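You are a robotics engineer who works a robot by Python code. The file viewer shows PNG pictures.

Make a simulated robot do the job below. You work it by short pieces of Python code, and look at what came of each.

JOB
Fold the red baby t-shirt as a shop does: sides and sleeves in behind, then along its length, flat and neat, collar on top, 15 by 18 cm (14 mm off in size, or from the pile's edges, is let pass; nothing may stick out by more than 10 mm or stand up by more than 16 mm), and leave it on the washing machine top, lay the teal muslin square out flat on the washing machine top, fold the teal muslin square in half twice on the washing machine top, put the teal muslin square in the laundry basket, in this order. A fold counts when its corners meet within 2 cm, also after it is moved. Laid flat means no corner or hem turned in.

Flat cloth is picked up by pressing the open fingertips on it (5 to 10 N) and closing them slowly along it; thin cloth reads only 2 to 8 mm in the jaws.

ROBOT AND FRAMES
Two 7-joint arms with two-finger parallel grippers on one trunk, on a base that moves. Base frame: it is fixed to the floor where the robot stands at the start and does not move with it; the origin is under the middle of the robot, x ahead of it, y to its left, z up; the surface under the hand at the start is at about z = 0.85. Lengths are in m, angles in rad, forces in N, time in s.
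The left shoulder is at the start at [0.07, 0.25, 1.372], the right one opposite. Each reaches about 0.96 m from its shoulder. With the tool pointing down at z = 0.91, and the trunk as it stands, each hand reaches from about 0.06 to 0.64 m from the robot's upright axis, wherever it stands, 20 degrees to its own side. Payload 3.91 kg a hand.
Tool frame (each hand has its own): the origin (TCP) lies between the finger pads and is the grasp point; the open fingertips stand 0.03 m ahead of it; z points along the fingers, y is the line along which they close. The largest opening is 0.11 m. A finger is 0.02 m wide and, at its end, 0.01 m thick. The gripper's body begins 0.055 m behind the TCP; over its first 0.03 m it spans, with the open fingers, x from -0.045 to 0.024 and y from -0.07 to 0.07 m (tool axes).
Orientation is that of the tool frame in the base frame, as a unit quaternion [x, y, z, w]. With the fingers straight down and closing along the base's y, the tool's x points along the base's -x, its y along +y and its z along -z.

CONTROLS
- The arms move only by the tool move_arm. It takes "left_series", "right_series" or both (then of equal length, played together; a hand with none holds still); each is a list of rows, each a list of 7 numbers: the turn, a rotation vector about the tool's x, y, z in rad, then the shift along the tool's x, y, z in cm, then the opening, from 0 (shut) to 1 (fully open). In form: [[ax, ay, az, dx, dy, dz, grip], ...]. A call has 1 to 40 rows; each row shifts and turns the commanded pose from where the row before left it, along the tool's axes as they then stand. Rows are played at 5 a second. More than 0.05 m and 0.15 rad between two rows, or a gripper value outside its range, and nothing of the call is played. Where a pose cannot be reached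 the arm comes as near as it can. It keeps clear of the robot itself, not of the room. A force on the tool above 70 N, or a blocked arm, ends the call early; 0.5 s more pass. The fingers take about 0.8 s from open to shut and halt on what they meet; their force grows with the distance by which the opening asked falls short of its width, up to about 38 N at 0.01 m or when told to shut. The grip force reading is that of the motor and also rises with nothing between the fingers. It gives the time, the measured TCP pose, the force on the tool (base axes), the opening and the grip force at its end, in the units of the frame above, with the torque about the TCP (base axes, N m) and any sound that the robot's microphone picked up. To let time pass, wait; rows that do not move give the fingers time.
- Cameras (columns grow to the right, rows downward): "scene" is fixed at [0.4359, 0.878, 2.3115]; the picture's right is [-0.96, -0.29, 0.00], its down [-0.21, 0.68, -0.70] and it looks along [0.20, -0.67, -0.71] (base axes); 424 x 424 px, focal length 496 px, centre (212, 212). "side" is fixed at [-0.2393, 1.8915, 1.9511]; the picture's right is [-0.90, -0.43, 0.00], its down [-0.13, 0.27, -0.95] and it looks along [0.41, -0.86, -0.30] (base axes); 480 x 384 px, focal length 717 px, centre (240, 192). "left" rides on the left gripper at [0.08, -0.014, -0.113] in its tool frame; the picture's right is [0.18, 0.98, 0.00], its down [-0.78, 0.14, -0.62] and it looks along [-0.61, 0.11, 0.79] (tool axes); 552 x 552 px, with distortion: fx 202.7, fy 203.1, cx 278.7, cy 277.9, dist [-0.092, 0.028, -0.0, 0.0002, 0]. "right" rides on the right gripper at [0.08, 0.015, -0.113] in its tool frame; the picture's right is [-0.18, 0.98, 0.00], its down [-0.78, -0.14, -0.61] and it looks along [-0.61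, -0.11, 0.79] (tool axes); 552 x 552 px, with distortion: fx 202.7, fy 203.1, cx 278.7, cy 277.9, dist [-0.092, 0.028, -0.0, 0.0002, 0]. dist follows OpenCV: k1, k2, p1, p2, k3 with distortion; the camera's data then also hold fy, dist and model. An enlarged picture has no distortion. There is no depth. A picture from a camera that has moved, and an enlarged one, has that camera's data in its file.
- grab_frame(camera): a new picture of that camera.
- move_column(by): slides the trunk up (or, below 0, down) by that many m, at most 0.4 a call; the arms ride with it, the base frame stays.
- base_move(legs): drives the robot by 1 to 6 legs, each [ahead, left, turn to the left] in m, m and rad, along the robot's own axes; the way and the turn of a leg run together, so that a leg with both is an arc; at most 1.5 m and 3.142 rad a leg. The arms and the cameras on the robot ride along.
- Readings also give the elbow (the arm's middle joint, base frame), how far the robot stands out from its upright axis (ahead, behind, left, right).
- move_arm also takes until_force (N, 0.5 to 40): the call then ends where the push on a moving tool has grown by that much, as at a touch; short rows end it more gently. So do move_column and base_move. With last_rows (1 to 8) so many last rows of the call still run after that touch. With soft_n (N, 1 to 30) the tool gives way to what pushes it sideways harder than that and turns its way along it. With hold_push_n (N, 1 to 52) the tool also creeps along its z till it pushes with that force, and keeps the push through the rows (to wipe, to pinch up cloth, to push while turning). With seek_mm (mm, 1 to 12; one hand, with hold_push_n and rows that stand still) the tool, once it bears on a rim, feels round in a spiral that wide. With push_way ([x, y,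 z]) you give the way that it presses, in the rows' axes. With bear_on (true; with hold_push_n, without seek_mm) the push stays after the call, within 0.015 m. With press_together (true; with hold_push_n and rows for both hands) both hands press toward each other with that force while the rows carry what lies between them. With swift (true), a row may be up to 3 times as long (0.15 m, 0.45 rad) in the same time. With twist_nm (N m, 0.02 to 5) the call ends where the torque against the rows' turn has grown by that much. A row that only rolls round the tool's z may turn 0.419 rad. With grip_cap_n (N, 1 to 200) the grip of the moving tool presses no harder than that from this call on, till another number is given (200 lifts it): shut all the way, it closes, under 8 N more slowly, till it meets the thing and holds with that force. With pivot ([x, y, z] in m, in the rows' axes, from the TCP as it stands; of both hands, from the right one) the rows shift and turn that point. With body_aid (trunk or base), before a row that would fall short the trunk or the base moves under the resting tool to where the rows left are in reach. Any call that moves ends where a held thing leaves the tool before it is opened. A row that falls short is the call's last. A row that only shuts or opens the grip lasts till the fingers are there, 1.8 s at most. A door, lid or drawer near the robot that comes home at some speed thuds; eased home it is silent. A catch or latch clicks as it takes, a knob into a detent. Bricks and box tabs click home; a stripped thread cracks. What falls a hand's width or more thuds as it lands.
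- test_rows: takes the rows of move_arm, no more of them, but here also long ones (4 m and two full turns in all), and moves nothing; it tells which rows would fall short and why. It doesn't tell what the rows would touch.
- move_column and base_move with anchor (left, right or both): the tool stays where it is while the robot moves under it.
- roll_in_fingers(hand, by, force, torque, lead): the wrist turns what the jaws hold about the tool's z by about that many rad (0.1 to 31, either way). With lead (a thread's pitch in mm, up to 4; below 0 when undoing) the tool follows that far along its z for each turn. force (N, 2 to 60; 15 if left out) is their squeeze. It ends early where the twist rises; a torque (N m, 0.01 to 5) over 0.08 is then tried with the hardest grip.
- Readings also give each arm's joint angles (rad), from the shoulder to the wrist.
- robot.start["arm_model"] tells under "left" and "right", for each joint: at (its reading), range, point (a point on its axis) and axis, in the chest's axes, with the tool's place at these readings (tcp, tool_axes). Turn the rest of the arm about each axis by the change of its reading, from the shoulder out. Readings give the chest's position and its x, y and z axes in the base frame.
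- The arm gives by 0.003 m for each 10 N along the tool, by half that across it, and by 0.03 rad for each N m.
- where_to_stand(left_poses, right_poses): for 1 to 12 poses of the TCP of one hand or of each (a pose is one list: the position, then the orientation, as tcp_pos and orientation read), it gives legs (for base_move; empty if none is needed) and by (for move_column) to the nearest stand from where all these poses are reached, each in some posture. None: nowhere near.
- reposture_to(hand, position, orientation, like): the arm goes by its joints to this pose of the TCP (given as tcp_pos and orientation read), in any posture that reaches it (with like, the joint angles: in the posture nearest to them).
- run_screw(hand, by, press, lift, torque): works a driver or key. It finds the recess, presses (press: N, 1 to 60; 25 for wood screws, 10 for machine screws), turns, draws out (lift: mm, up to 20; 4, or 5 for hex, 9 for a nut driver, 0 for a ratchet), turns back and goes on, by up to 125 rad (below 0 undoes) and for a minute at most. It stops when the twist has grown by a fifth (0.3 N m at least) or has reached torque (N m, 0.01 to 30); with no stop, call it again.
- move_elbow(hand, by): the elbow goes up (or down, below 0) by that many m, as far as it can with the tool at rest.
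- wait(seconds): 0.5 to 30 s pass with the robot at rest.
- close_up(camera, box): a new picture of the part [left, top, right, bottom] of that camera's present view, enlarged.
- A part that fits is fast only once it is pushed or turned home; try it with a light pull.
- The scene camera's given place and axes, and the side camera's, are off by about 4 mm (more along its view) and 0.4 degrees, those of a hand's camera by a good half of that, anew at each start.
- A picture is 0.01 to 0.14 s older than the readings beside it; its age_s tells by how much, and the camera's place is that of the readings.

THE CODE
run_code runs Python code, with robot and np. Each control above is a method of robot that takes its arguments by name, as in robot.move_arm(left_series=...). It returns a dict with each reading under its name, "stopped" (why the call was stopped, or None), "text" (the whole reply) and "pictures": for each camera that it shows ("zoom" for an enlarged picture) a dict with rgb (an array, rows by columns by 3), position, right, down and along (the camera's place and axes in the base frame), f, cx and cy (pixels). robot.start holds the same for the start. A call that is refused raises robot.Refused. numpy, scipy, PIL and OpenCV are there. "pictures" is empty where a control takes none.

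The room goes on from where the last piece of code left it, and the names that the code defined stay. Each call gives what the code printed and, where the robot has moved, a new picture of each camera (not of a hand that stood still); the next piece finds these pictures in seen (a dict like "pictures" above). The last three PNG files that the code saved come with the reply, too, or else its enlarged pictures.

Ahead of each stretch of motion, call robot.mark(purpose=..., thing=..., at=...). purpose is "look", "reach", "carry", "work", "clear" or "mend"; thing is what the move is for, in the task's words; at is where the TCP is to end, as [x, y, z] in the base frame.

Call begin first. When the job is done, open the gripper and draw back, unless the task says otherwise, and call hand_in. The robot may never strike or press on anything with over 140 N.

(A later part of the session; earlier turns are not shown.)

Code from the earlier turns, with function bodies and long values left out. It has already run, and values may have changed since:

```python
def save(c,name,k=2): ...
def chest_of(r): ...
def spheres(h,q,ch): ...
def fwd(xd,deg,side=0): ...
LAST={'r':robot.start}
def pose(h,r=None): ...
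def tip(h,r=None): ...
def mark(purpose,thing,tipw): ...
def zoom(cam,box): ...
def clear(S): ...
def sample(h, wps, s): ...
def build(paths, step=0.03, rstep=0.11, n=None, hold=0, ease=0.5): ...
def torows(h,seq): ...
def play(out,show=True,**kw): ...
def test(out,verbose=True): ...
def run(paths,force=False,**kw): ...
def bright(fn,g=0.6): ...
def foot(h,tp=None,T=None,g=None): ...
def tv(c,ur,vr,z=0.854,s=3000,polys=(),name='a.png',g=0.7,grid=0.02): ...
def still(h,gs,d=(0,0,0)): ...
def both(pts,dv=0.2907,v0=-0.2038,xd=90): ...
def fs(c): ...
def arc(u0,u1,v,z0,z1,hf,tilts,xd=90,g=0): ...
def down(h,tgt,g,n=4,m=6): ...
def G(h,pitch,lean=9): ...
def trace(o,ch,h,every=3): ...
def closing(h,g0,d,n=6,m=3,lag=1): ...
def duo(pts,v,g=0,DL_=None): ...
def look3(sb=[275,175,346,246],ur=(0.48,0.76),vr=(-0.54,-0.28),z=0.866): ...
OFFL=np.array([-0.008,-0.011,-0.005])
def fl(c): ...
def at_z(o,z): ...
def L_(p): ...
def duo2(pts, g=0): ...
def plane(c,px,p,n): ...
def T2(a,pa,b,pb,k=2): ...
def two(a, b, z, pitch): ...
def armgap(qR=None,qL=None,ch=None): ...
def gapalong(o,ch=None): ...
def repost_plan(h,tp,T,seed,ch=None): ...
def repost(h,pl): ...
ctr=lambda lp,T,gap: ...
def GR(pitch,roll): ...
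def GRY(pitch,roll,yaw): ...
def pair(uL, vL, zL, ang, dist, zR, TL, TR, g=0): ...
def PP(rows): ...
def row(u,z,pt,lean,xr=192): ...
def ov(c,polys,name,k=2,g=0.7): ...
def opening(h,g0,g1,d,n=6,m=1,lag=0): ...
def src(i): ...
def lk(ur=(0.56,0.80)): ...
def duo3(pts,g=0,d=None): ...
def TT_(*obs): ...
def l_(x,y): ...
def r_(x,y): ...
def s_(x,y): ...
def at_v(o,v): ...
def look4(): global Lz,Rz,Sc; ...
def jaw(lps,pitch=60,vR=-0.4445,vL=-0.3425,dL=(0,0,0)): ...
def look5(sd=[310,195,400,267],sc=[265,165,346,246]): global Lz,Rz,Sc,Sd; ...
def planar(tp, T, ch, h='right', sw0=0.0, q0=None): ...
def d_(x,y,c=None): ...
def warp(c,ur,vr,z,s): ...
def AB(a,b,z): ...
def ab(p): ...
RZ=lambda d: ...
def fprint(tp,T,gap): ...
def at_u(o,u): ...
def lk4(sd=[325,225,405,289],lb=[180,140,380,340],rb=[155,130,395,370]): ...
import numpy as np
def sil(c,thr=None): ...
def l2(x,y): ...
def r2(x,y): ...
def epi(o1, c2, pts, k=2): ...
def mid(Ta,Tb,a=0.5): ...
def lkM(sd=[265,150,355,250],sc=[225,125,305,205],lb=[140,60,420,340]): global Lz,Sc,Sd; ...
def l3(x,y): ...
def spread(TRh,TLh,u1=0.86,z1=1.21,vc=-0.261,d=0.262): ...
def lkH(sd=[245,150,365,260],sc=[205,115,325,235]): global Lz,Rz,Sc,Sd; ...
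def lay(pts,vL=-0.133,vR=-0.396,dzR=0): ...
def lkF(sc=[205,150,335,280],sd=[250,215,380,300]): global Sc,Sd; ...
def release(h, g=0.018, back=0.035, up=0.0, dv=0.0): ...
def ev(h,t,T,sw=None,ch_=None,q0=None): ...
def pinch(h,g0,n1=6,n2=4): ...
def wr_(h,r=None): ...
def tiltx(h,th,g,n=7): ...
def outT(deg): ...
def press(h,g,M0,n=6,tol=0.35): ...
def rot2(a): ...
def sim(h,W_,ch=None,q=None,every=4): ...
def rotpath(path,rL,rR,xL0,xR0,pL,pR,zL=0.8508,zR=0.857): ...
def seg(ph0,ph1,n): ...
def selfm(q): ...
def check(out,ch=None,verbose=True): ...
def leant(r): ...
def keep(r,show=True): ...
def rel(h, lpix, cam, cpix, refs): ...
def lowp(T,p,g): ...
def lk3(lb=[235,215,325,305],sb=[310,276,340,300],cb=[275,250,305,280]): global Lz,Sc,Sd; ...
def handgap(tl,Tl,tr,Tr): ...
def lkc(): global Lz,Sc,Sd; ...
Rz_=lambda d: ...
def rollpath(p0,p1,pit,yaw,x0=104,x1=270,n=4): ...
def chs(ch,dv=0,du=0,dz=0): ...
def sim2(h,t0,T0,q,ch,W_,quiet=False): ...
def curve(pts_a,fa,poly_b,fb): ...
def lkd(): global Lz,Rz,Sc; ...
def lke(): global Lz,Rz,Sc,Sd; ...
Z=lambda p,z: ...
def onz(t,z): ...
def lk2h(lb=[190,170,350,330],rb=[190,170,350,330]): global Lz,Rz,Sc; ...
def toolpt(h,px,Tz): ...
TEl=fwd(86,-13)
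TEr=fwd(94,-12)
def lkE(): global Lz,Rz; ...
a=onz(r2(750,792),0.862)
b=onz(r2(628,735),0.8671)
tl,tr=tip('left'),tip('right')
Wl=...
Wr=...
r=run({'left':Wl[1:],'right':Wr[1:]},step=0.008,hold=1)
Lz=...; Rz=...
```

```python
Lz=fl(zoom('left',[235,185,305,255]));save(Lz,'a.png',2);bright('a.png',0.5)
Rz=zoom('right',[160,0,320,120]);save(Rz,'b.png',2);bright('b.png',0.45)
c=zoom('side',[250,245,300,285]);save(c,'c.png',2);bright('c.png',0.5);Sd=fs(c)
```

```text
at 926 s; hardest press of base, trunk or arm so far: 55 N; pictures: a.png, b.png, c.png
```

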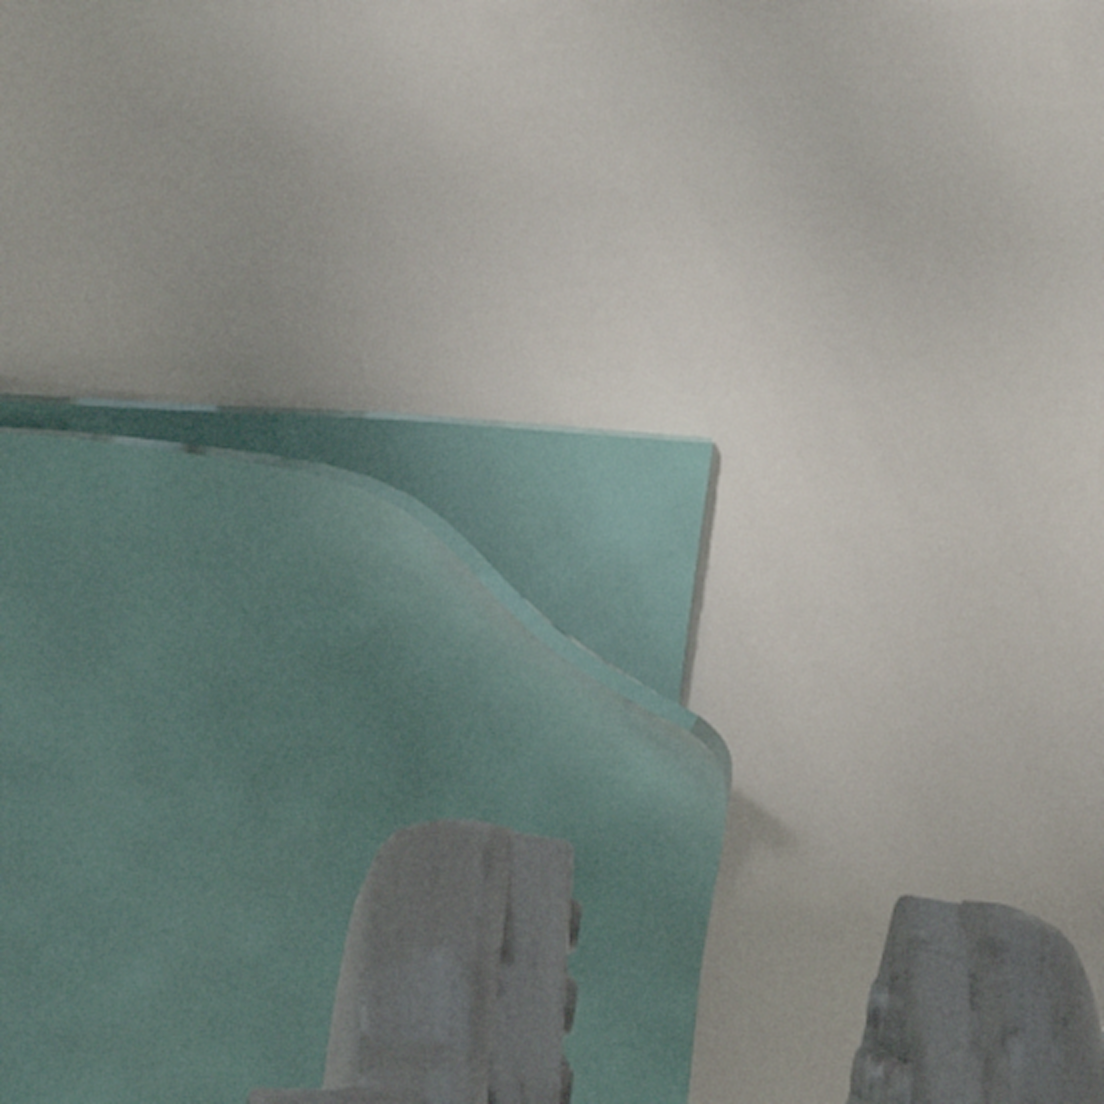

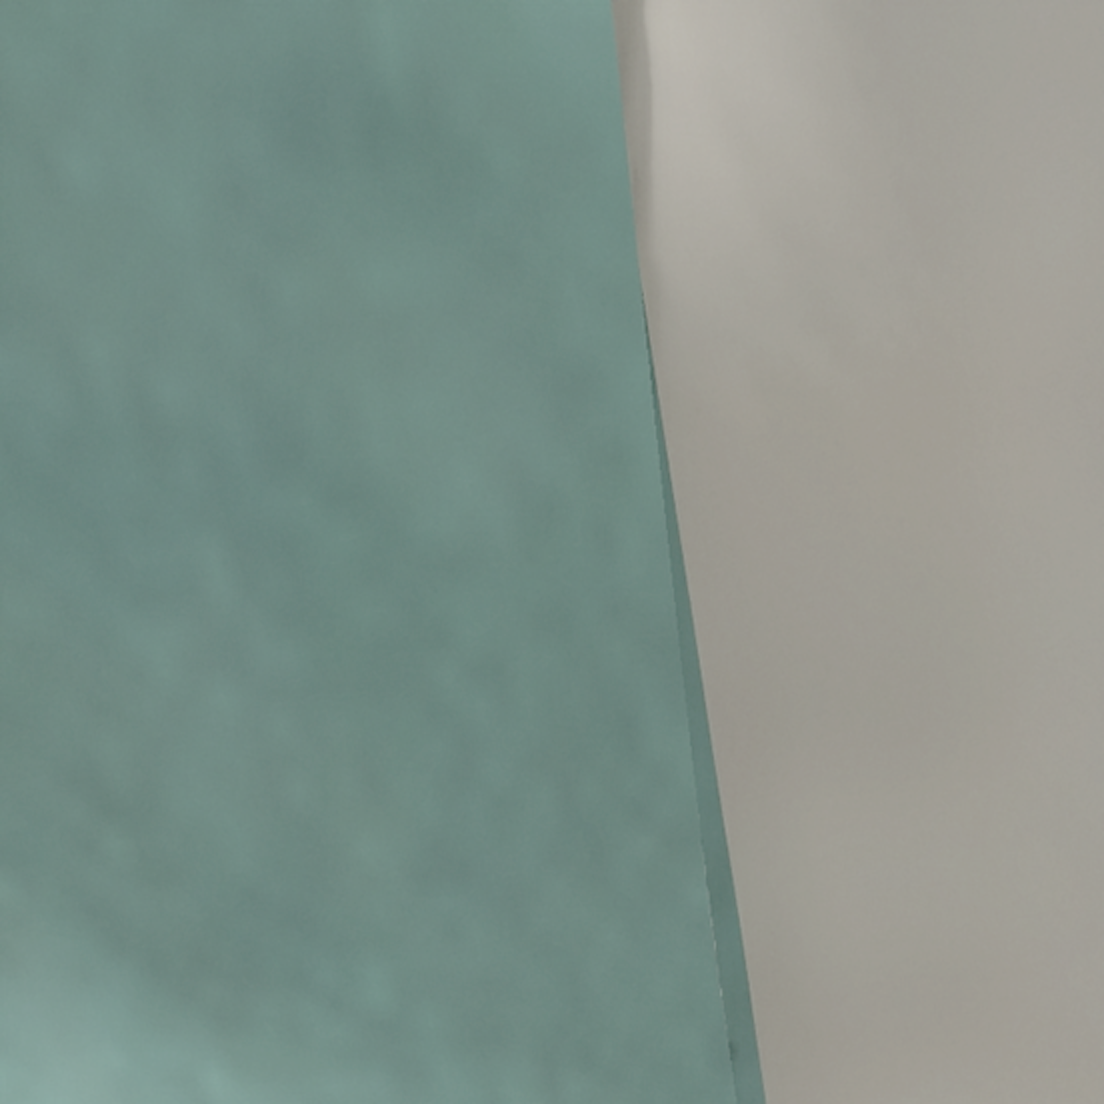

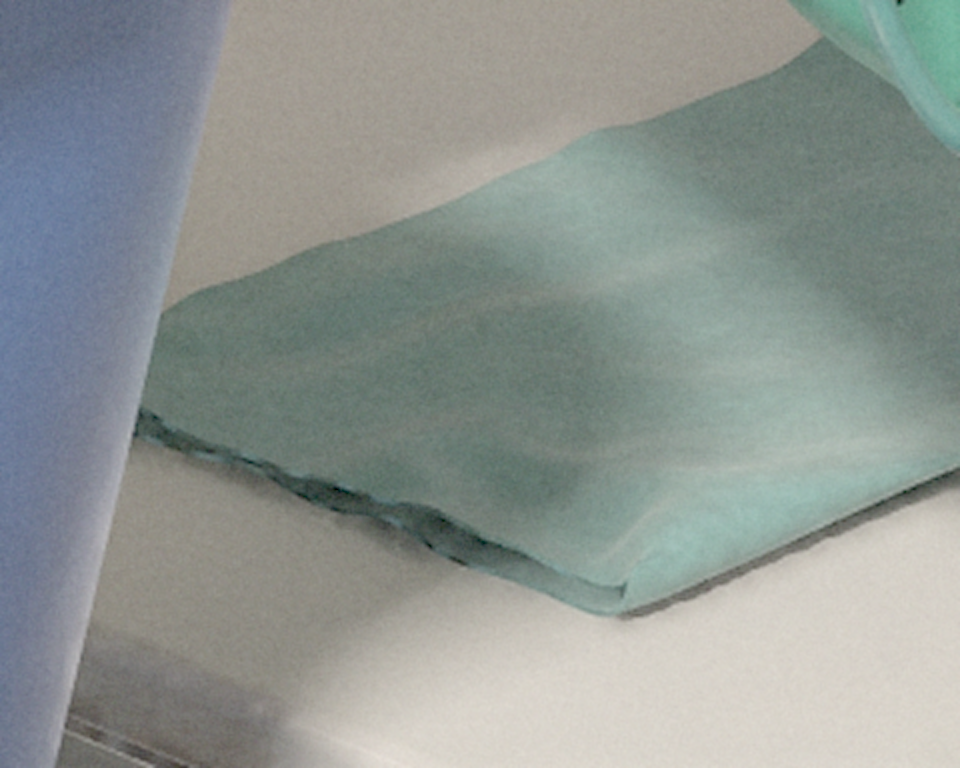

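```python
ch0=chest_of(LAST['r']);qR=np.array(LAST['r']['right_joint angles']);qL=np.array(LAST['r']['left_joint angles'])
print('bottom FL told',L_(onz(l2(714,441),0.8565)).round(4))
c0=np.array((0.806,-0.266))
rL=np.array((0.878,-0.110))-c0; rR=np.array((0.748,-0.405))-c0
def rotW(c1,xL0,xR0,pL=(8,14),pR=(8,8),n=6,cm=None,zL=0.855,zR=0.862,tot=90):
    wl=[];wr=[]
    for a in np.linspace(0,1,n+1):
        c=c0+(np.array(c1)-c0)*a+(0 if cm is None else np.array(cm)*4*a*(1-a));ph=tot*a
        l=L_((*(c+rot2(ph)@rL),0));l[2]=zL
        wl.append((l,fwd(xL0+ph,pL[0]+(pL[1]-pL[0])*a),0));wr.append((np.array((*(c+rot2(ph)@rR),zR)),fwd(xR0+ph,pR[0]+(pR[1]-pR[0])*a),0))
    return wl,wr
wl,wr=rotW((0.716,-0.225),20,45,cm=(0,-0.03))
qL1=sim2('left',tip('left'),pose('left')[1],qL,ch0,wl);qR1=sim2('right',tip('right'),pose('right')[1],qR,ch0,wr)
print([round(handgap(a[0],a[1],w[0],w[1]),3) for a,w in zip(wl,wr)])
```

```text
bottom FL told [ 0.8842 -0.1096  0.8515]
l [ 0.87  -0.121  0.855] e0.0000 [ 0.58  0.03 -0.52  1.21  0.24 -1.58 -2.34] mg 0.27@1 sw 0.33 self 0.13 {'basket': 0.026}
l [ 0.812 -0.118  0.855] e0.0000 [ 0.41  0.03 -0.47  1.45  0.15 -1.65 -2.09] mg 0.35@5 sw 0.24 self 0.23 {'basket': 0.035}
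l [ 0.752 -0.119  0.855] e0.0000 [ 0.24  0.01 -0.43  1.65  0.04 -1.7  -1.85] mg 0.30@5 sw 0.13 self 0.13 {}
l [ 0.694 -0.125  0.855] e0.0000 [ 0.07 -0.03 -0.41  1.82 -0.07 -1.72 -1.63] mg 0.29@5 sw 0.00 self 0.09 {}
l [ 0.639 -0.136  0.855] e0.0000 [-0.09 -0.09 -0.41  1.94 -0.19 -1.7  -1.42] mg 0.29@5 sw -0.15 self 0.03 {}
l [ 0.591 -0.15   0.855] e0.0000 [-0.24 -0.16 -0.42  2.03 -0.32 -1.64 -1.21] mg 0.24@1 sw -0.33 self -0.04 {}
l [ 0.552 -0.164  0.855] e0.0000 [-0.39 -0.23 -0.44  2.09 -0.43 -1.56 -1.  ] mg 0.17@1 sw -0.52 self -0.11 {}
r [ 0.748 -0.405  0.862] e0.0000 [ 0.15 -0.21  0.05  1.75 -0.22 -1.74  2.29] mg 0.19@1 sw -0.26 self -0.09 {}
r [ 0.771 -0.425  0.862] e0.0000 [ 0.2  -0.12  0.03  1.69 -0.12 -1.75  2.08] mg 0.22@1 sw -0.14 self -0.06 {}
r [ 0.795 -0.428  0.862] e0.0000 [ 0.26 -0.05 -0.03  1.62 -0.05 -1.74  1.88] mg 0.26@5 sw -0.04 self 0.03 {}
r [ 0.818 -0.415  0.862] e0.0000 [ 0.32 -0.   -0.11  1.54  0.01 -1.72  1.7 ] mg 0.28@5 sw 0.03 self 0.10 {}
r [ 0.837 -0.385  0.862] e0.0000 [ 0.38  0.01 -0.2   1.45  0.05 -1.69  1.53] mg 0.30@5 sw 0.09 self 0.16 {}
r [ 0.85  -0.34   0.862] e0.0000 [ 0.44 -0.01 -0.3   1.37  0.08 -1.67  1.37] mg 0.32@5 sw 0.14 self 0.19 {}
r [ 0.855 -0.283  0.862] e0.0000 [ 0.5  -0.05 -0.42  1.29  0.1  -1.64  1.22] mg 0.35@5 sw 0.18 self 0.19 {}
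[np.float64(0.142), np.float64(0.14), np.float64(0.139), np.float64(0.139), np.float64(0.14), np.float64(0.142), np.float64(0.145)]
at 926 s; hardest press of base, trunk or arm so far: 55 N; pictures: none, as the robot has not moved
```

```python
PL0=np.array((0.876,-0.152));PR0=np.array((0.876,-0.411))   # right reckoning
Dh=np.linalg.norm(PL0-PR0)
def ladder(PL1,xL,xR,pL,pR,n=6,zL=0.855,zR=0.862,tot=90):
    wl=[];wr=[]
    for a in np.linspace(0,1,n+1):
        ph=tot*a;d=rot2(ph)@(PL0-PR0)
        PR1=np.array(PL1)-rot2(tot)@(PL0-PR0)
        ur=PR0[0]+(PR1[0]-PR0[0])*a;vl=PL0[1]+(PL1[1]-PL0[1])*a
        pl=np.array((ur+d[0],vl));pr=np.array((ur,vl-d[1]))
        l=L_((*pl,0));l[2]=zL
        wl.append((l,fwd(xL[0]+(xL[1]-xL[0])*a,pL[0]+(pL[1]-pL[0])*a),0));wr.append((np.array((*pr,zR)),fwd(xR[0]+(xR[1]-xR[0])*a,pR[0]+(pR[1]-pR[0])*a),0))
    return wl,wr
wl,wr=ladder((0.604,-0.150),(5,90),(80,168),(8,22),(8,8))
qL1=sim2('left',tip('left'),pose('left')[1],qL,ch0,wl);qR1=sim2('right',tip('right'),pose('right')[1],qR,ch0,wr)
print([round(handgap(a[0],a[1],w[0],w[1]),3) for a,w in zip(wl,wr)])
SL=spheres('left',qL1,ch0);SR=spheres('right',qR1,ch0);SL[:,:3]-=OFFL
print(min(np.linalg.norm(a[:3]-b[:3])-a[3]-b[3] for a in SL for b in SR))
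```

```text
l [ 0.868 -0.163  0.855] e0.0000 [ 0.61 -0.01 -0.61  1.16  0.26 -1.56 -2.52] mg 0.26@1 sw 0.37 self 0.13 {'basket': 0.045}
l [ 0.799 -0.163  0.855] e0.0000 [ 0.42  0.02 -0.59  1.46  0.15 -1.64 -2.25] mg 0.37@5 sw 0.28 self 0.22 {'basket': 0.053}
l [ 0.734 -0.162  0.855] e0.0000 [ 0.23  0.02 -0.57  1.68  0.03 -1.67 -2.01] mg 0.34@5 sw 0.17 self 0.14 {}
l [ 0.678 -0.162  0.855] e0.0000 [ 0.06  0.   -0.56  1.84 -0.1  -1.66 -1.8 ] mg 0.33@5 sw 0.04 self 0.12 {}
l [ 0.635 -0.162  0.855] e0.0000 [-0.09 -0.03 -0.54  1.95 -0.21 -1.62 -1.6 ] mg 0.36@5 sw -0.09 self 0.09 {'top': 0.058}
l [ 0.607 -0.161  0.855] e0.0000 [-0.21 -0.07 -0.52  2.02 -0.31 -1.54 -1.41] mg 0.33@1 sw -0.23 self 0.05 {'top': 0.058}
l [ 0.596 -0.161  0.855] e0.0000 [-0.3  -0.12 -0.48  2.05 -0.38 -1.46 -1.23] mg 0.28@1 sw -0.35 self -0.00 {}
r [ 0.876 -0.411  0.862] e0.0000 [ 0.46 -0.05 -0.06  1.32 -0.03 -1.65  1.84] mg 0.27@5 sw -0.02 self 0.17 {}
r [ 0.874 -0.402  0.862] e0.0000 [ 0.46 -0.01 -0.13  1.33  0.03 -1.65  1.64] mg 0.36@5 sw 0.05 self 0.18 {}
r [ 0.872 -0.376  0.862] e0.0000 [ 0.47 -0.   -0.22  1.32  0.07 -1.65  1.47] mg 0.36@5 sw 0.11 self 0.21 {}
r [ 0.869 -0.334  0.862] e0.0000 [ 0.5  -0.01 -0.32  1.29  0.09 -1.64  1.31] mg 0.36@5 sw 0.15 self 0.22 {}
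r [ 0.867 -0.28   0.862] e0.0000 [ 0.54 -0.05 -0.42  1.24  0.11 -1.62  1.16] mg 0.35@1 sw 0.19 self 0.20 {}
r [ 0.865 -0.217  0.862] e0.0000 [ 0.59 -0.12 -0.52  1.14  0.13 -1.59  1.01] mg 0.29@1 sw 0.22 self 0.16 {}
r [ 0.863 -0.15   0.862] e0.0000 [ 0.66 -0.21 -0.62  0.99  0.14 -1.53  0.86] mg 0.20@1 sw 0.25 self 0.07 {}
[np.float64(0.069), np.float64(0.069), np.float64(0.072), np.float64(0.076), np.float64(0.082), np.float64(0.088), np.float64(0.093)]
0.057778111828385256
at 926 s; hardest press of base, trunk or arm so far: 55 N; pictures: none, as the robot has not moved
```

```python
print(L_(onz(l2(370,480),0.860)).round(4),L_(onz(l2(730,780),0.860)).round(4),L_(onz(l2(570,637),0.877)).round(4))
TW=fwd(45,6)
Wl=[((0.858,-0.140,0.885),fwd(58,6),0),((0.853,-0.146,0.8605),TW,0),((0.880,-0.118,0.8585),TW,0)]
sim2('left',tip('left'),pose('left')[1],qL,ch0,Wl)
mark('work','teal muslin square',(0.880,-0.118,0.855))
r=run({'left':Wl},step=0.012,hold=0)
if r:
    r=play({'left':still('left',[0]*10,d=(0,0,-0.003))},hold_push_n=8)
    Lz=fl(zoom('left',[215,175,345,305]));save(Lz,'a.png',2);bright('a.png',0.5)
```

```text
[ 0.8621 -0.1124  0.855 ] [ 0.8874 -0.1317  0.855 ] [ 0.8737 -0.1146  0.872 ]
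l [ 0.858 -0.14   0.885] e0.0000 [ 0.54 -0.09 -0.37  1.27  0.08 -1.71 -1.76] mg 0.26@1 sw 0.12 self 0.13 {'basket': 0.049}
l [ 0.853 -0.146  0.86 ] e0.0000 [ 0.54 -0.07 -0.44  1.23  0.13 -1.65 -1.94] mg 0.32@1 sw 0.18 self 0.17 {'basket': 0.059}
l [ 0.88  -0.118  0.858] e0.0000 [ 0.59 -0.04 -0.41  1.14  0.15 -1.61 -1.99] mg 0.35@1 sw 0.21 self 0.21 {'basket': 0.033}
 chk left 12 err 0.0000 marg [1.69 0.26 2.13 1.11 2.71 0.27 1.01] end sw 0.21 {'basket': 0.033}
t 928.7 stopped None stand [ 0.2101 -0.2248  0.0236  1.3686]
  left tip [ 0.8809 -0.1171  0.8587] z [ 0.1   0.01 -0.99] x [0.7  0.71 0.08] F [ 0.2 -0.3  0.1] gap 0.0 gf 29.2
     q [ 0.59 -0.04 -0.41  1.16  0.15 -1.62 -1.99] elb [0.508 0.012 1.046] sw 0.22 {'basket': 0.033, 'top': 0.076}
  right tip [ 0.8822 -0.4173  0.9129] z [ 0.12 -0.   -0.99] x [-0.07  1.   -0.01] F [-0.5 -0.2 -0.2] gap 0.0159 gf 0.0
     q [ 0.52  0.   -0.11  1.4   0.04 -1.78  1.63] elb [ 0.498 -0.465  1.031] sw 0.06 {'wall': 0.08}
t 930.8 stopped None stand [ 0.2101 -0.2248  0.0236  1.3686]
  left tip [ 0.8818 -0.1174  0.8524] z [ 0.11  0.01 -0.99] x [0.7  0.71 0.08] F [-0.8  0.9  6. ] gap 0.0 gf 29.2
     q [ 0.59 -0.04 -0.42  1.14  0.15 -1.6  -1.99] elb [0.509 0.011 1.047] sw 0.22 {'basket': 0.033, 'top': 0.069}
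  right tip [ 0.8817 -0.4174  0.9131] z [ 0.12 -0.   -0.99] x [-0.07  1.   -0.01] F [-0.5  0.  -0.2] gap 0.0159 gf 0.1
     q [ 0.52  0.   -0.11  1.39  0.04 -1.78  1.63] elb [ 0.5   -0.465  1.031] sw 0.06 {'wall': 0.08}
at 931 s; hardest press of base, trunk or arm so far: 55 N; pictures: scene, left, side, a.png
```

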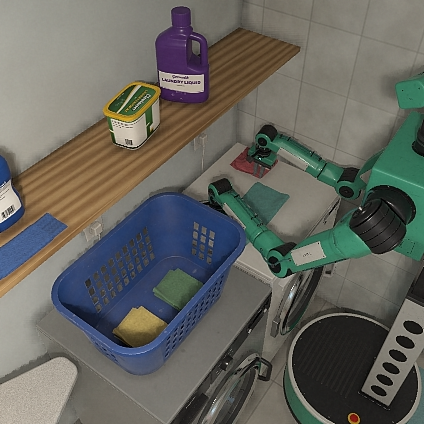

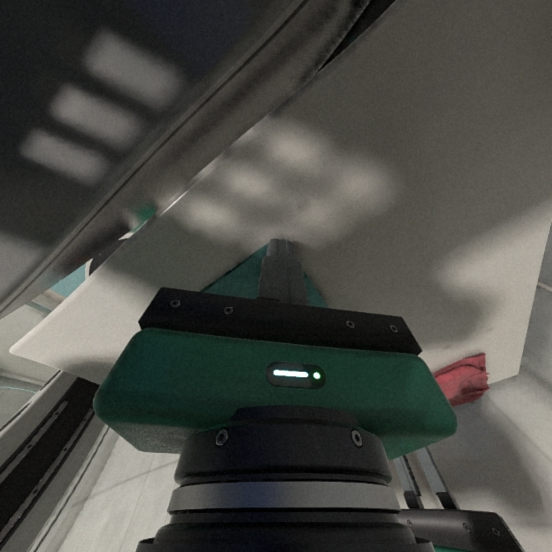

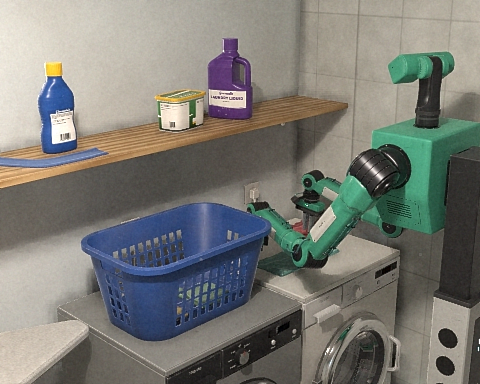

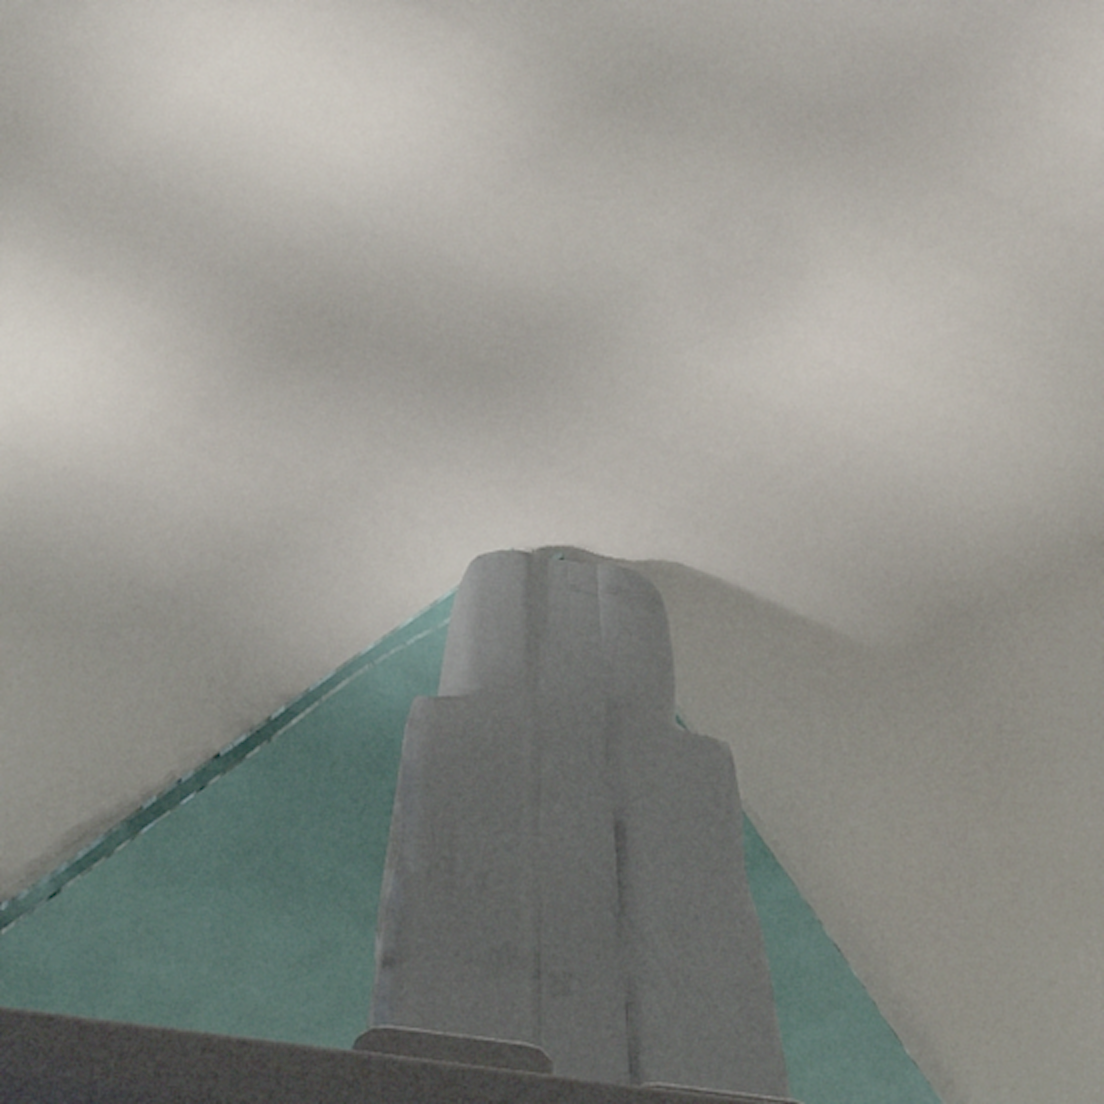

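```python
PL0=np.array((0.874,-0.152));PR0=np.array((0.875,-0.411))
wl,wr=ladder((0.604,-0.150),(0,84),(80,168),(8,24),(8,8))
mark('reach','teal muslin square',wl[0][0])
tl=tip('left')
r=run({'left':[(tl+(-0.002,-0.002,0.016),TW,0),(wl[0][0]+(0,0.01,0.024),mid(TW,wl[0][1],0.8),0),(wl[0][0]+(0,0,0.016),wl[0][1],0)],
       'right':[(None,None,0.01),(wr[0][0]+(0,0,0.03),mid(pose('right')[1],wr[0][1],0.8),0),(wr[0][0]+(0,0,0.018),wr[0][1],0)]},step=0.015,hold=2)
if r:
    Lz=fl(zoom('left',[170,140,370,340]));save(Lz,'a.png',2);bright('a.png',0.5)
    Rz=zoom('right',[200,160,360,320]);save(Rz,'b.png',2);bright('b.png',0.5)
```

```text
chk left 12 err 0.0000 marg [1.75 0.36 1.93 1.11 2.57 0.36 0.42] end sw 0.41 {'basket': 0.031}
 chk right 12 err 0.0000 marg [1.62 0.35 2.46 1.13 2.82 0.23 1.17] end sw -0.02 {}
t 933.5 stopped None stand [ 0.2101 -0.2248  0.0236  1.3688]
  left tip [ 0.8652 -0.1624  0.8674] z [ 0.14  0.   -0.99] x [0.99 0.   0.14] F [-0.3  0.1  0.1] gap 0.0 gf 29.7
     q [ 0.62  0.02 -0.64  1.22  0.3  -1.6  -2.58] elb [0.516 0.031 1.052] sw 0.41 {'basket': 0.039}
  right tip [ 0.8758 -0.4109  0.8794] z [ 0.14  0.   -0.99] x [0.17 0.99 0.03] F [-0.7  0.4 -0.6] gap 0.0 gf 29.1
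     q [ 0.46 -0.05 -0.05  1.38 -0.03 -1.7   1.83] elb [ 0.48  -0.444  1.021] sw -0.02 {'wall': 0.08}
at 934 s; hardest press of base, trunk or arm so far: 55 N; pictures: scene, right, left, side, a.png, b.png
```

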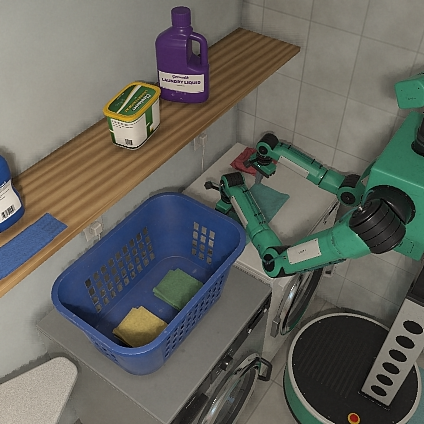

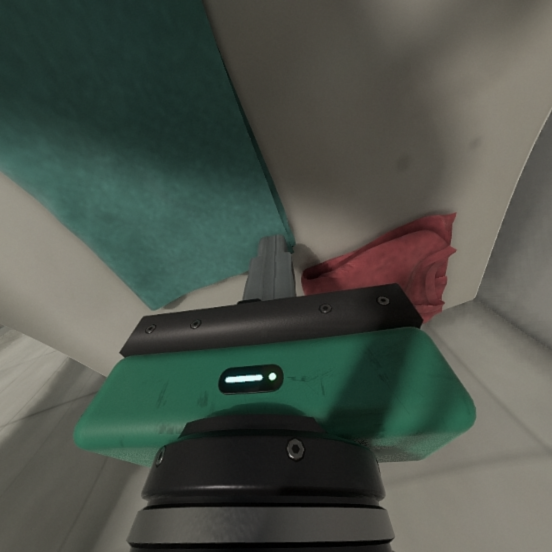

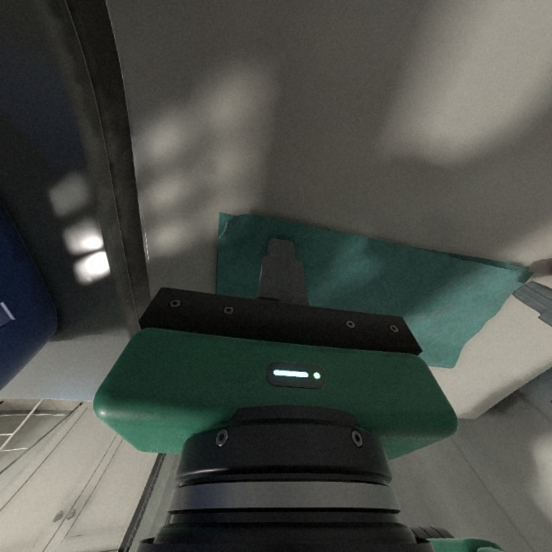

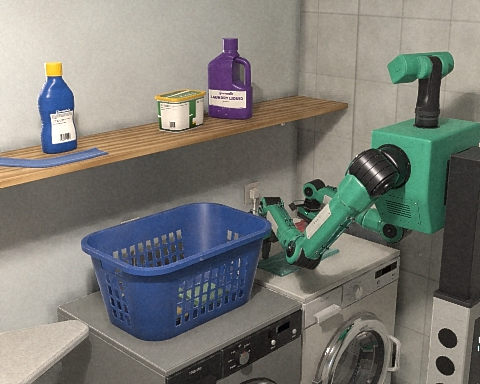

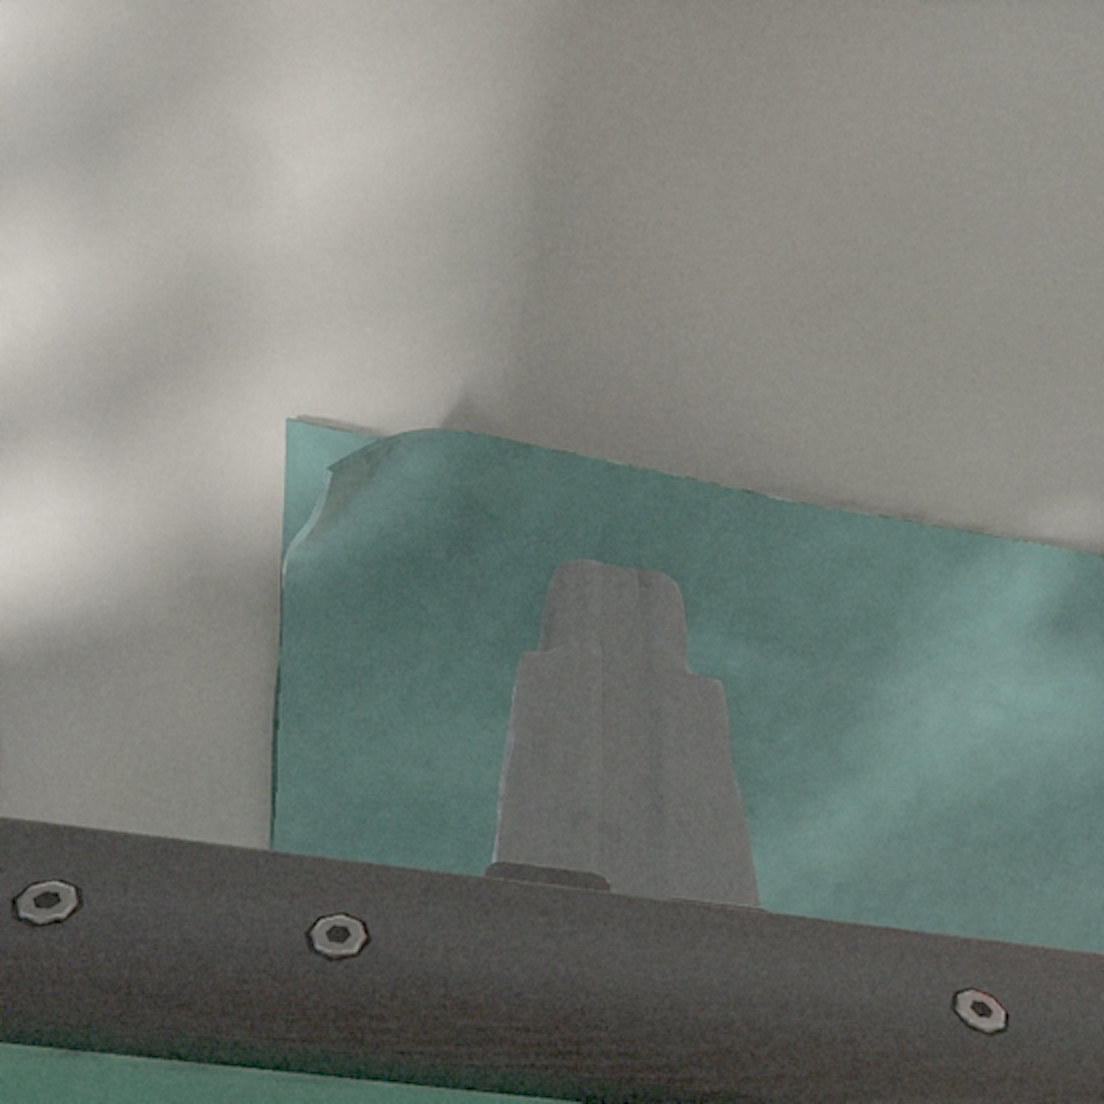

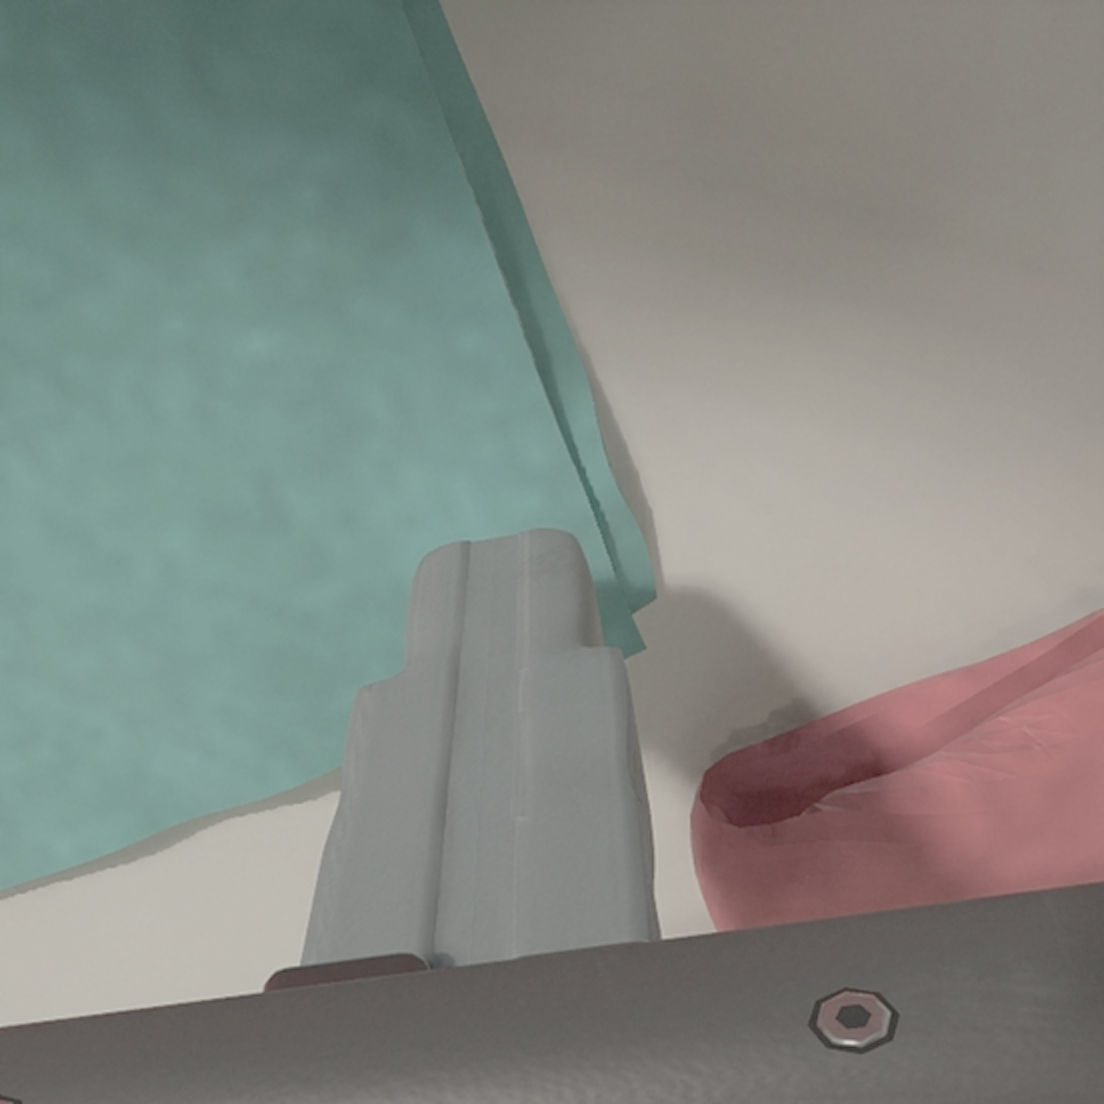

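```python
r=run({'left':[(wl[0][0]-(0,0,0.001),wl[0][1],0)],'right':[(wr[0][0]-(0,0,0.001),wr[0][1],0)]},step=0.008,hold=0)
r=play({'left':still('left',[0]*3),'right':still('right',[0]*3)},hold_push_n=6)
tl,tr=tip('left'),tip('right');PL0=(tl-OFFL)[:2];PR0=tr[:2]
def lad(a):
    ph=90*a;d=rot2(ph)@(PL0-PR0)
    ur=np.interp(a,[0,1/6,1/3,5/6,1],[PR0[0],0.893,0.904,0.906,0.898]);vl=PL0[1]+(-0.150-PL0[1])*a
    l=L_((ur+d[0],vl,0));l[2]=tip('left')[2]-0.0004
    return (l,fwd(0+84*a,8+14*a),0),(np.array((ur,vl-d[1],tip('right')[2]-0.0004)),fwd(80+88*a,8),0)
A=[lad(a) for a in np.linspace(0,1,7)[1:]]
ch0=chest_of(LAST['r']);qR=np.array(LAST['r']['right_joint angles']);qL=np.array(LAST['r']['left_joint angles'])
sim2('left',tip('left'),pose('left')[1],qL,ch0,[x[0] for x in A]);sim2('right',tip('right'),pose('right')[1],qR,ch0,[x[1] for x in A])
mark('work','teal muslin square',(0.596,-0.161,0.855))
r=run({'left':[x[0] for x in A[:3]],'right':[x[1] for x in A[:3]]},step=0.012,rstep=0.06,hold=0,hold_push_n=6)
c2=zoom('scene',[200,140,345,285]);Sc=fs(c2);tv(Sc,(0.54,0.98),(-0.50,-0.04),z=0.859,s=2200,name='c.png')
```

```text
chk left 3 err 0.0000 marg [1.77 0.41 1.92 1.14 2.57 0.43 0.42] end sw 0.41 {'basket': 0.039}
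 chk right 3 err 0.0000 marg [1.61 0.35 2.51 1.16 2.83 0.33 1.17] end sw -0.03 {}
t 934.6 stopped None stand [ 0.2101 -0.2248  0.0236  1.3686]
  left tip [ 0.8662 -0.1627  0.8536] z [ 0.14 -0.   -0.99] x [ 0.99 -0.    0.14] F [-0.1  0.3 -0.2] gap 0.0 gf 29.4
     q [ 0.61  0.02 -0.65  1.19  0.29 -1.56 -2.58] elb [0.515 0.029 1.051] sw 0.41 {'basket': 0.041, 'top': 0.073}
  right tip [ 0.8747 -0.4112  0.8605] z [ 0.13 -0.   -0.99] x [0.18 0.98 0.02] F [-0.4  0.3 -0.3] gap 0.0 gf 30.1
     q [ 0.46 -0.04 -0.07  1.33 -0.02 -1.66  1.85] elb [ 0.478 -0.448  1.019] sw -0.01 {'wall': 0.08, 'top': 0.076}
t 935.3 stopped None stand [ 0.2101 -0.2248  0.0236  1.3688]
  left tip [ 0.8663 -0.1634  0.852 ] z [ 0.14 -0.   -0.99] x [ 0.99 -0.    0.14] F [-0.1 -0.   4.8] gap 0.0 gf 29.5
     q [ 0.62  0.01 -0.65  1.18  0.29 -1.55 -2.58] elb [0.516 0.029 1.052] sw 0.41 {'basket': 0.042, 'top': 0.072}
  right tip [ 0.8753 -0.4114  0.859 ] z [ 0.14 -0.   -0.99] x [0.17 0.98 0.02] F [-1.4  0.4  5.1] gap 0.0 gf 29.7
     q [ 0.46 -0.04 -0.07  1.32 -0.03 -1.65  1.85] elb [ 0.479 -0.447  1.02 ] sw -0.01 {'wall': 0.08, 'top': 0.074}
l [ 0.817 -0.163  0.852] e0.0000 [ 0.47  0.03 -0.61  1.38  0.19 -1.6  -2.33] mg 0.41@5 sw 0.33 self 0.25 {'basket': 0.051}
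l [ 0.766 -0.163  0.852] e0.0000 [ 0.31  0.03 -0.58  1.57  0.08 -1.63 -2.09] mg 0.37@5 sw 0.23 self 0.18 {}
l [ 0.713 -0.162  0.852] e0.0000 [ 0.15  0.02 -0.56  1.74 -0.04 -1.64 -1.88] mg 0.37@5 sw 0.11 self 0.14 {'top': 0.059}
l [ 0.673 -0.162  0.852] e0.0000 [ 0.01 -0.01 -0.54  1.86 -0.15 -1.61 -1.68] mg 0.37@5 sw -0.01 self 0.11 {'top': 0.055}
l [ 0.648 -0.161  0.852] e0.0000 [-0.1  -0.06 -0.51  1.93 -0.25 -1.55 -1.49] mg 0.35@1 sw -0.13 self 0.06 {'top': 0.051}
l [ 0.631 -0.161  0.852] e0.0000 [-0.2  -0.11 -0.48  1.97 -0.33 -1.48 -1.31] mg 0.29@1 sw -0.25 self 0.01 {'top': 0.049}
r [ 0.893 -0.402  0.859] e0.0000 [ 0.52 -0.01 -0.13  1.23  0.03 -1.61  1.64] mg 0.37@1 sw 0.06 self 0.19 {}
r [ 0.904 -0.375  0.859] e0.0000 [ 0.56 -0.01 -0.21  1.17  0.07 -1.58  1.46] mg 0.39@1 sw 0.12 self 0.24 {}
r [ 0.905 -0.334  0.859] e0.0000 [ 0.59 -0.03 -0.3   1.13  0.1  -1.57  1.29] mg 0.37@1 sw 0.16 self 0.24 {}
r [ 0.905 -0.279  0.859] e0.0000 [ 0.64 -0.08 -0.4   1.05  0.12 -1.54  1.13] mg 0.32@1 sw 0.19 self 0.20 {}
r [ 0.906 -0.216  0.859] e0.0000 [ 0.7  -0.15 -0.49  0.93  0.13 -1.49  0.97] mg 0.25@1 sw 0.22 self 0.13 {}
r [ 0.898 -0.149  0.859] e0.0000 [ 0.76 -0.25 -0.57  0.78  0.15 -1.44  0.82] mg 0.15@1 sw 0.25 self 0.03 {}
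 chk left 16 err 0.0000 marg [1.31 0.41 1.92 0.77 2.58 0.37 0.44] end sw 0.12 {'basket': 0.045, 'top': 0.059}
 chk right 16 err 0.0000 marg [1.62 0.36 2.26 1.09 2.76 0.37 1.18] end sw 0.16 {}
t 939.0 stopped None stand [ 0.2101 -0.2248  0.0236  1.3691]
  left tip [ 0.715  -0.1627  0.8542] z [ 0.27 -0.01 -0.96] x [0.72 0.67 0.2 ] F [ 2.6 -1.  13.6] gap 0.0 gf 29.1
     q [ 0.17  0.04 -0.59  1.76 -0.02 -1.63 -1.84] elb [0.353 0.037 0.977] sw 0.16 {'top': 0.063}
  right tip [ 0.9051 -0.3338  0.8595] z [ 0.15 -0.   -0.99] x [-0.55  0.83 -0.08] F [-1.4 -1.3  7.9] gap 0.0 gf 29.6
     q [ 0.58 -0.04 -0.3   1.14  0.09 -1.57  1.29] elb [ 0.519 -0.444  1.046] sw 0.15 {'wall': 0.08, 'top': 0.077}
at 939 s; hardest press of base, trunk or arm so far: 55 N; pictures: scene, right, left, side, c.png
```

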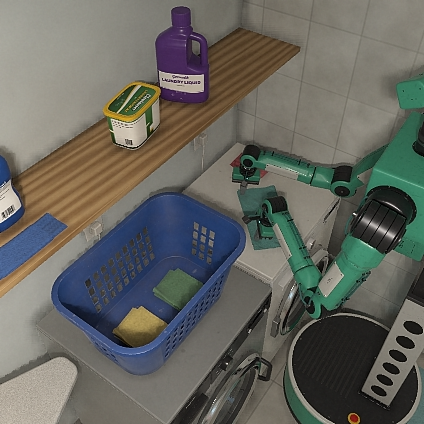

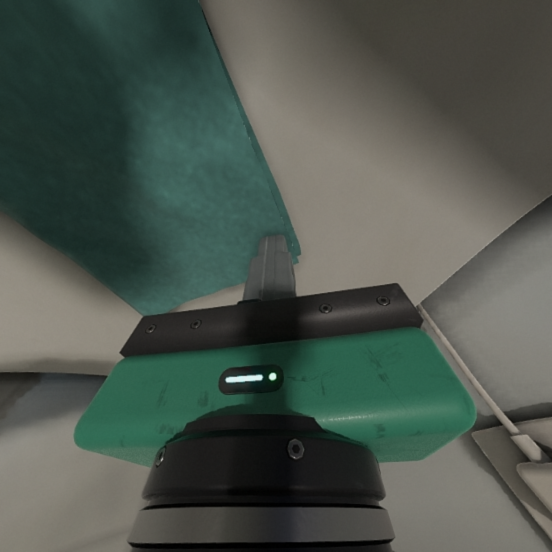

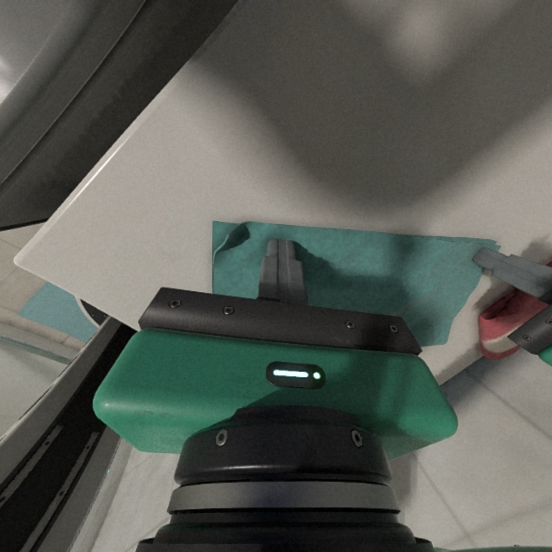

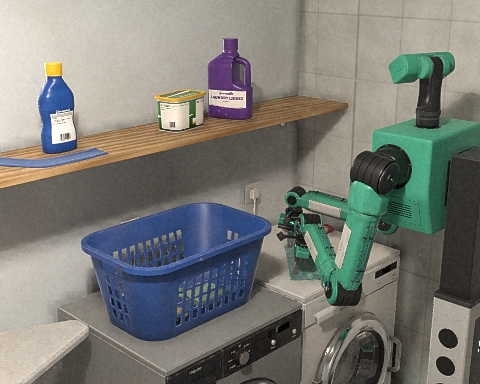

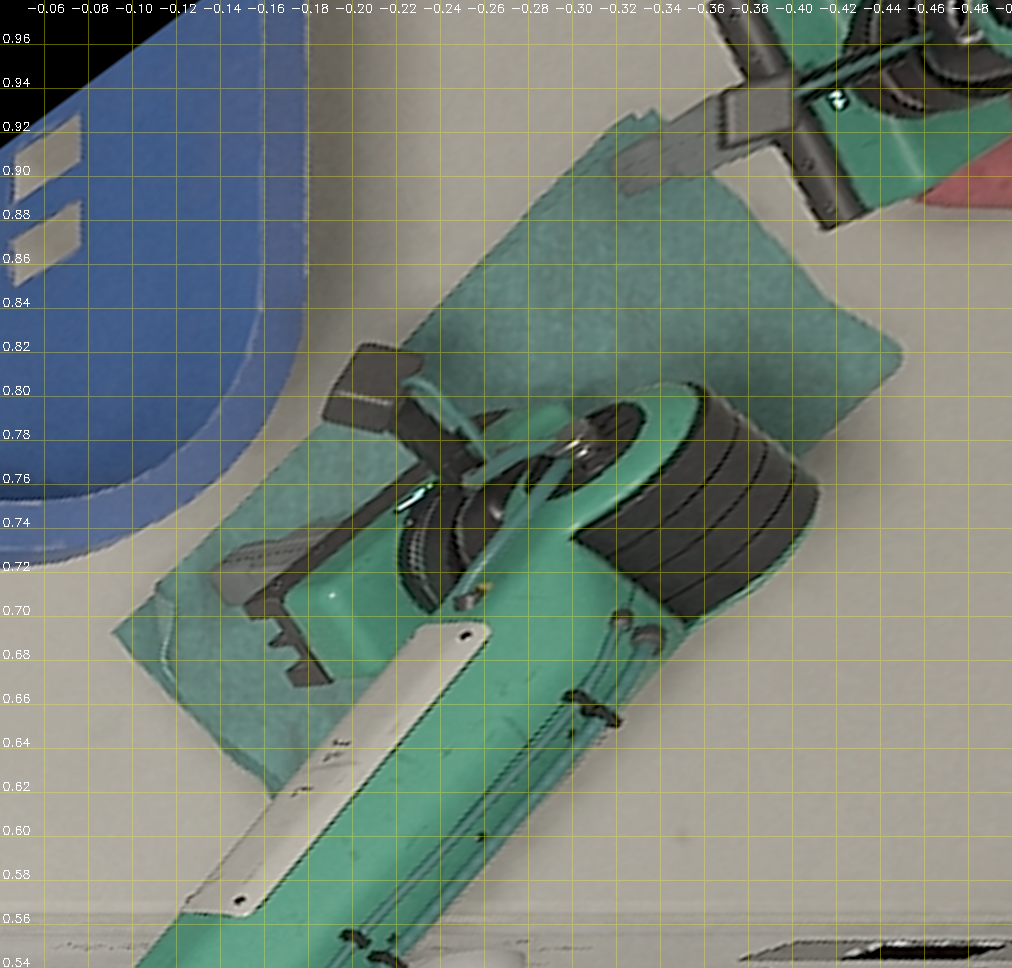

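```python
A=[lad(a) for a in (4/6,5/6,1)]
for x in A: x[0][0][2]+=0.0012
a,b=A[-1]
A.append(((a[0]+(-0.034,0,0.0005),fwd(84,23),0),(b[0]+(-0.034,0,0),b[1],0)))
r=run({'left':[x[0] for x in A],'right':[x[1] for x in A]},step=0.012,rstep=0.06,hold=1,hold_push_n=5)
c2=zoom('scene',[200,140,345,285]);Sc=fs(c2);tv(Sc,(0.52,0.96),(-0.46,-0.04),z=0.859,s=2200,name='c.png')
Lz=fl(zoom('left',[170,140,370,340]));save(Lz,'a.png',2);bright('a.png',0.55)
c=zoom('side',[285,235,385,315]);save(c,'b.png',2);bright('b.png',0.6);Sd=fs(c)
```

```text
chk left 23 err 0.0000 marg [0.89 0.32 1.98 0.47 2.51 0.38 1.18] end sw -0.25 {'top': 0.053}
 chk right 23 err 0.0000 marg [1.75 0.15 1.98 0.73 2.73 0.45 1.74] end sw 0.22 {}
  chest margin left 0.04 (start 0.16)
  chest margin right 0.02 (start 0.23)
t 943.9 stopped None stand [ 0.2102 -0.2248  0.0236  1.3689]
  left tip [ 0.5974 -0.1603  0.8555] z [ 0.39  0.01 -0.92] x [0.09 0.99 0.05] F [ 3.7  0.7 15.3] gap 0.0 gf 29.6
     q [-0.25 -0.04 -0.55  2.05 -0.35 -1.49 -1.23] elb [0.188 0.003 0.978] sw -0.23 {'top': 0.066}
  right tip [ 0.864  -0.1475  0.8606] z [ 0.14  0.01 -0.99] x [-0.97  0.21 -0.13] F [0.2 0.4 9.3] gap 0.0 gf 29.5
     q [ 0.65 -0.23 -0.56  0.98  0.09 -1.52  0.84] elb [ 0.529 -0.362  1.071] sw 0.19 {}
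at 944 s; hardest press of base, trunk or arm so far: 55 N; pictures: scene, right, left, side, c.png, a.png, b.png
```

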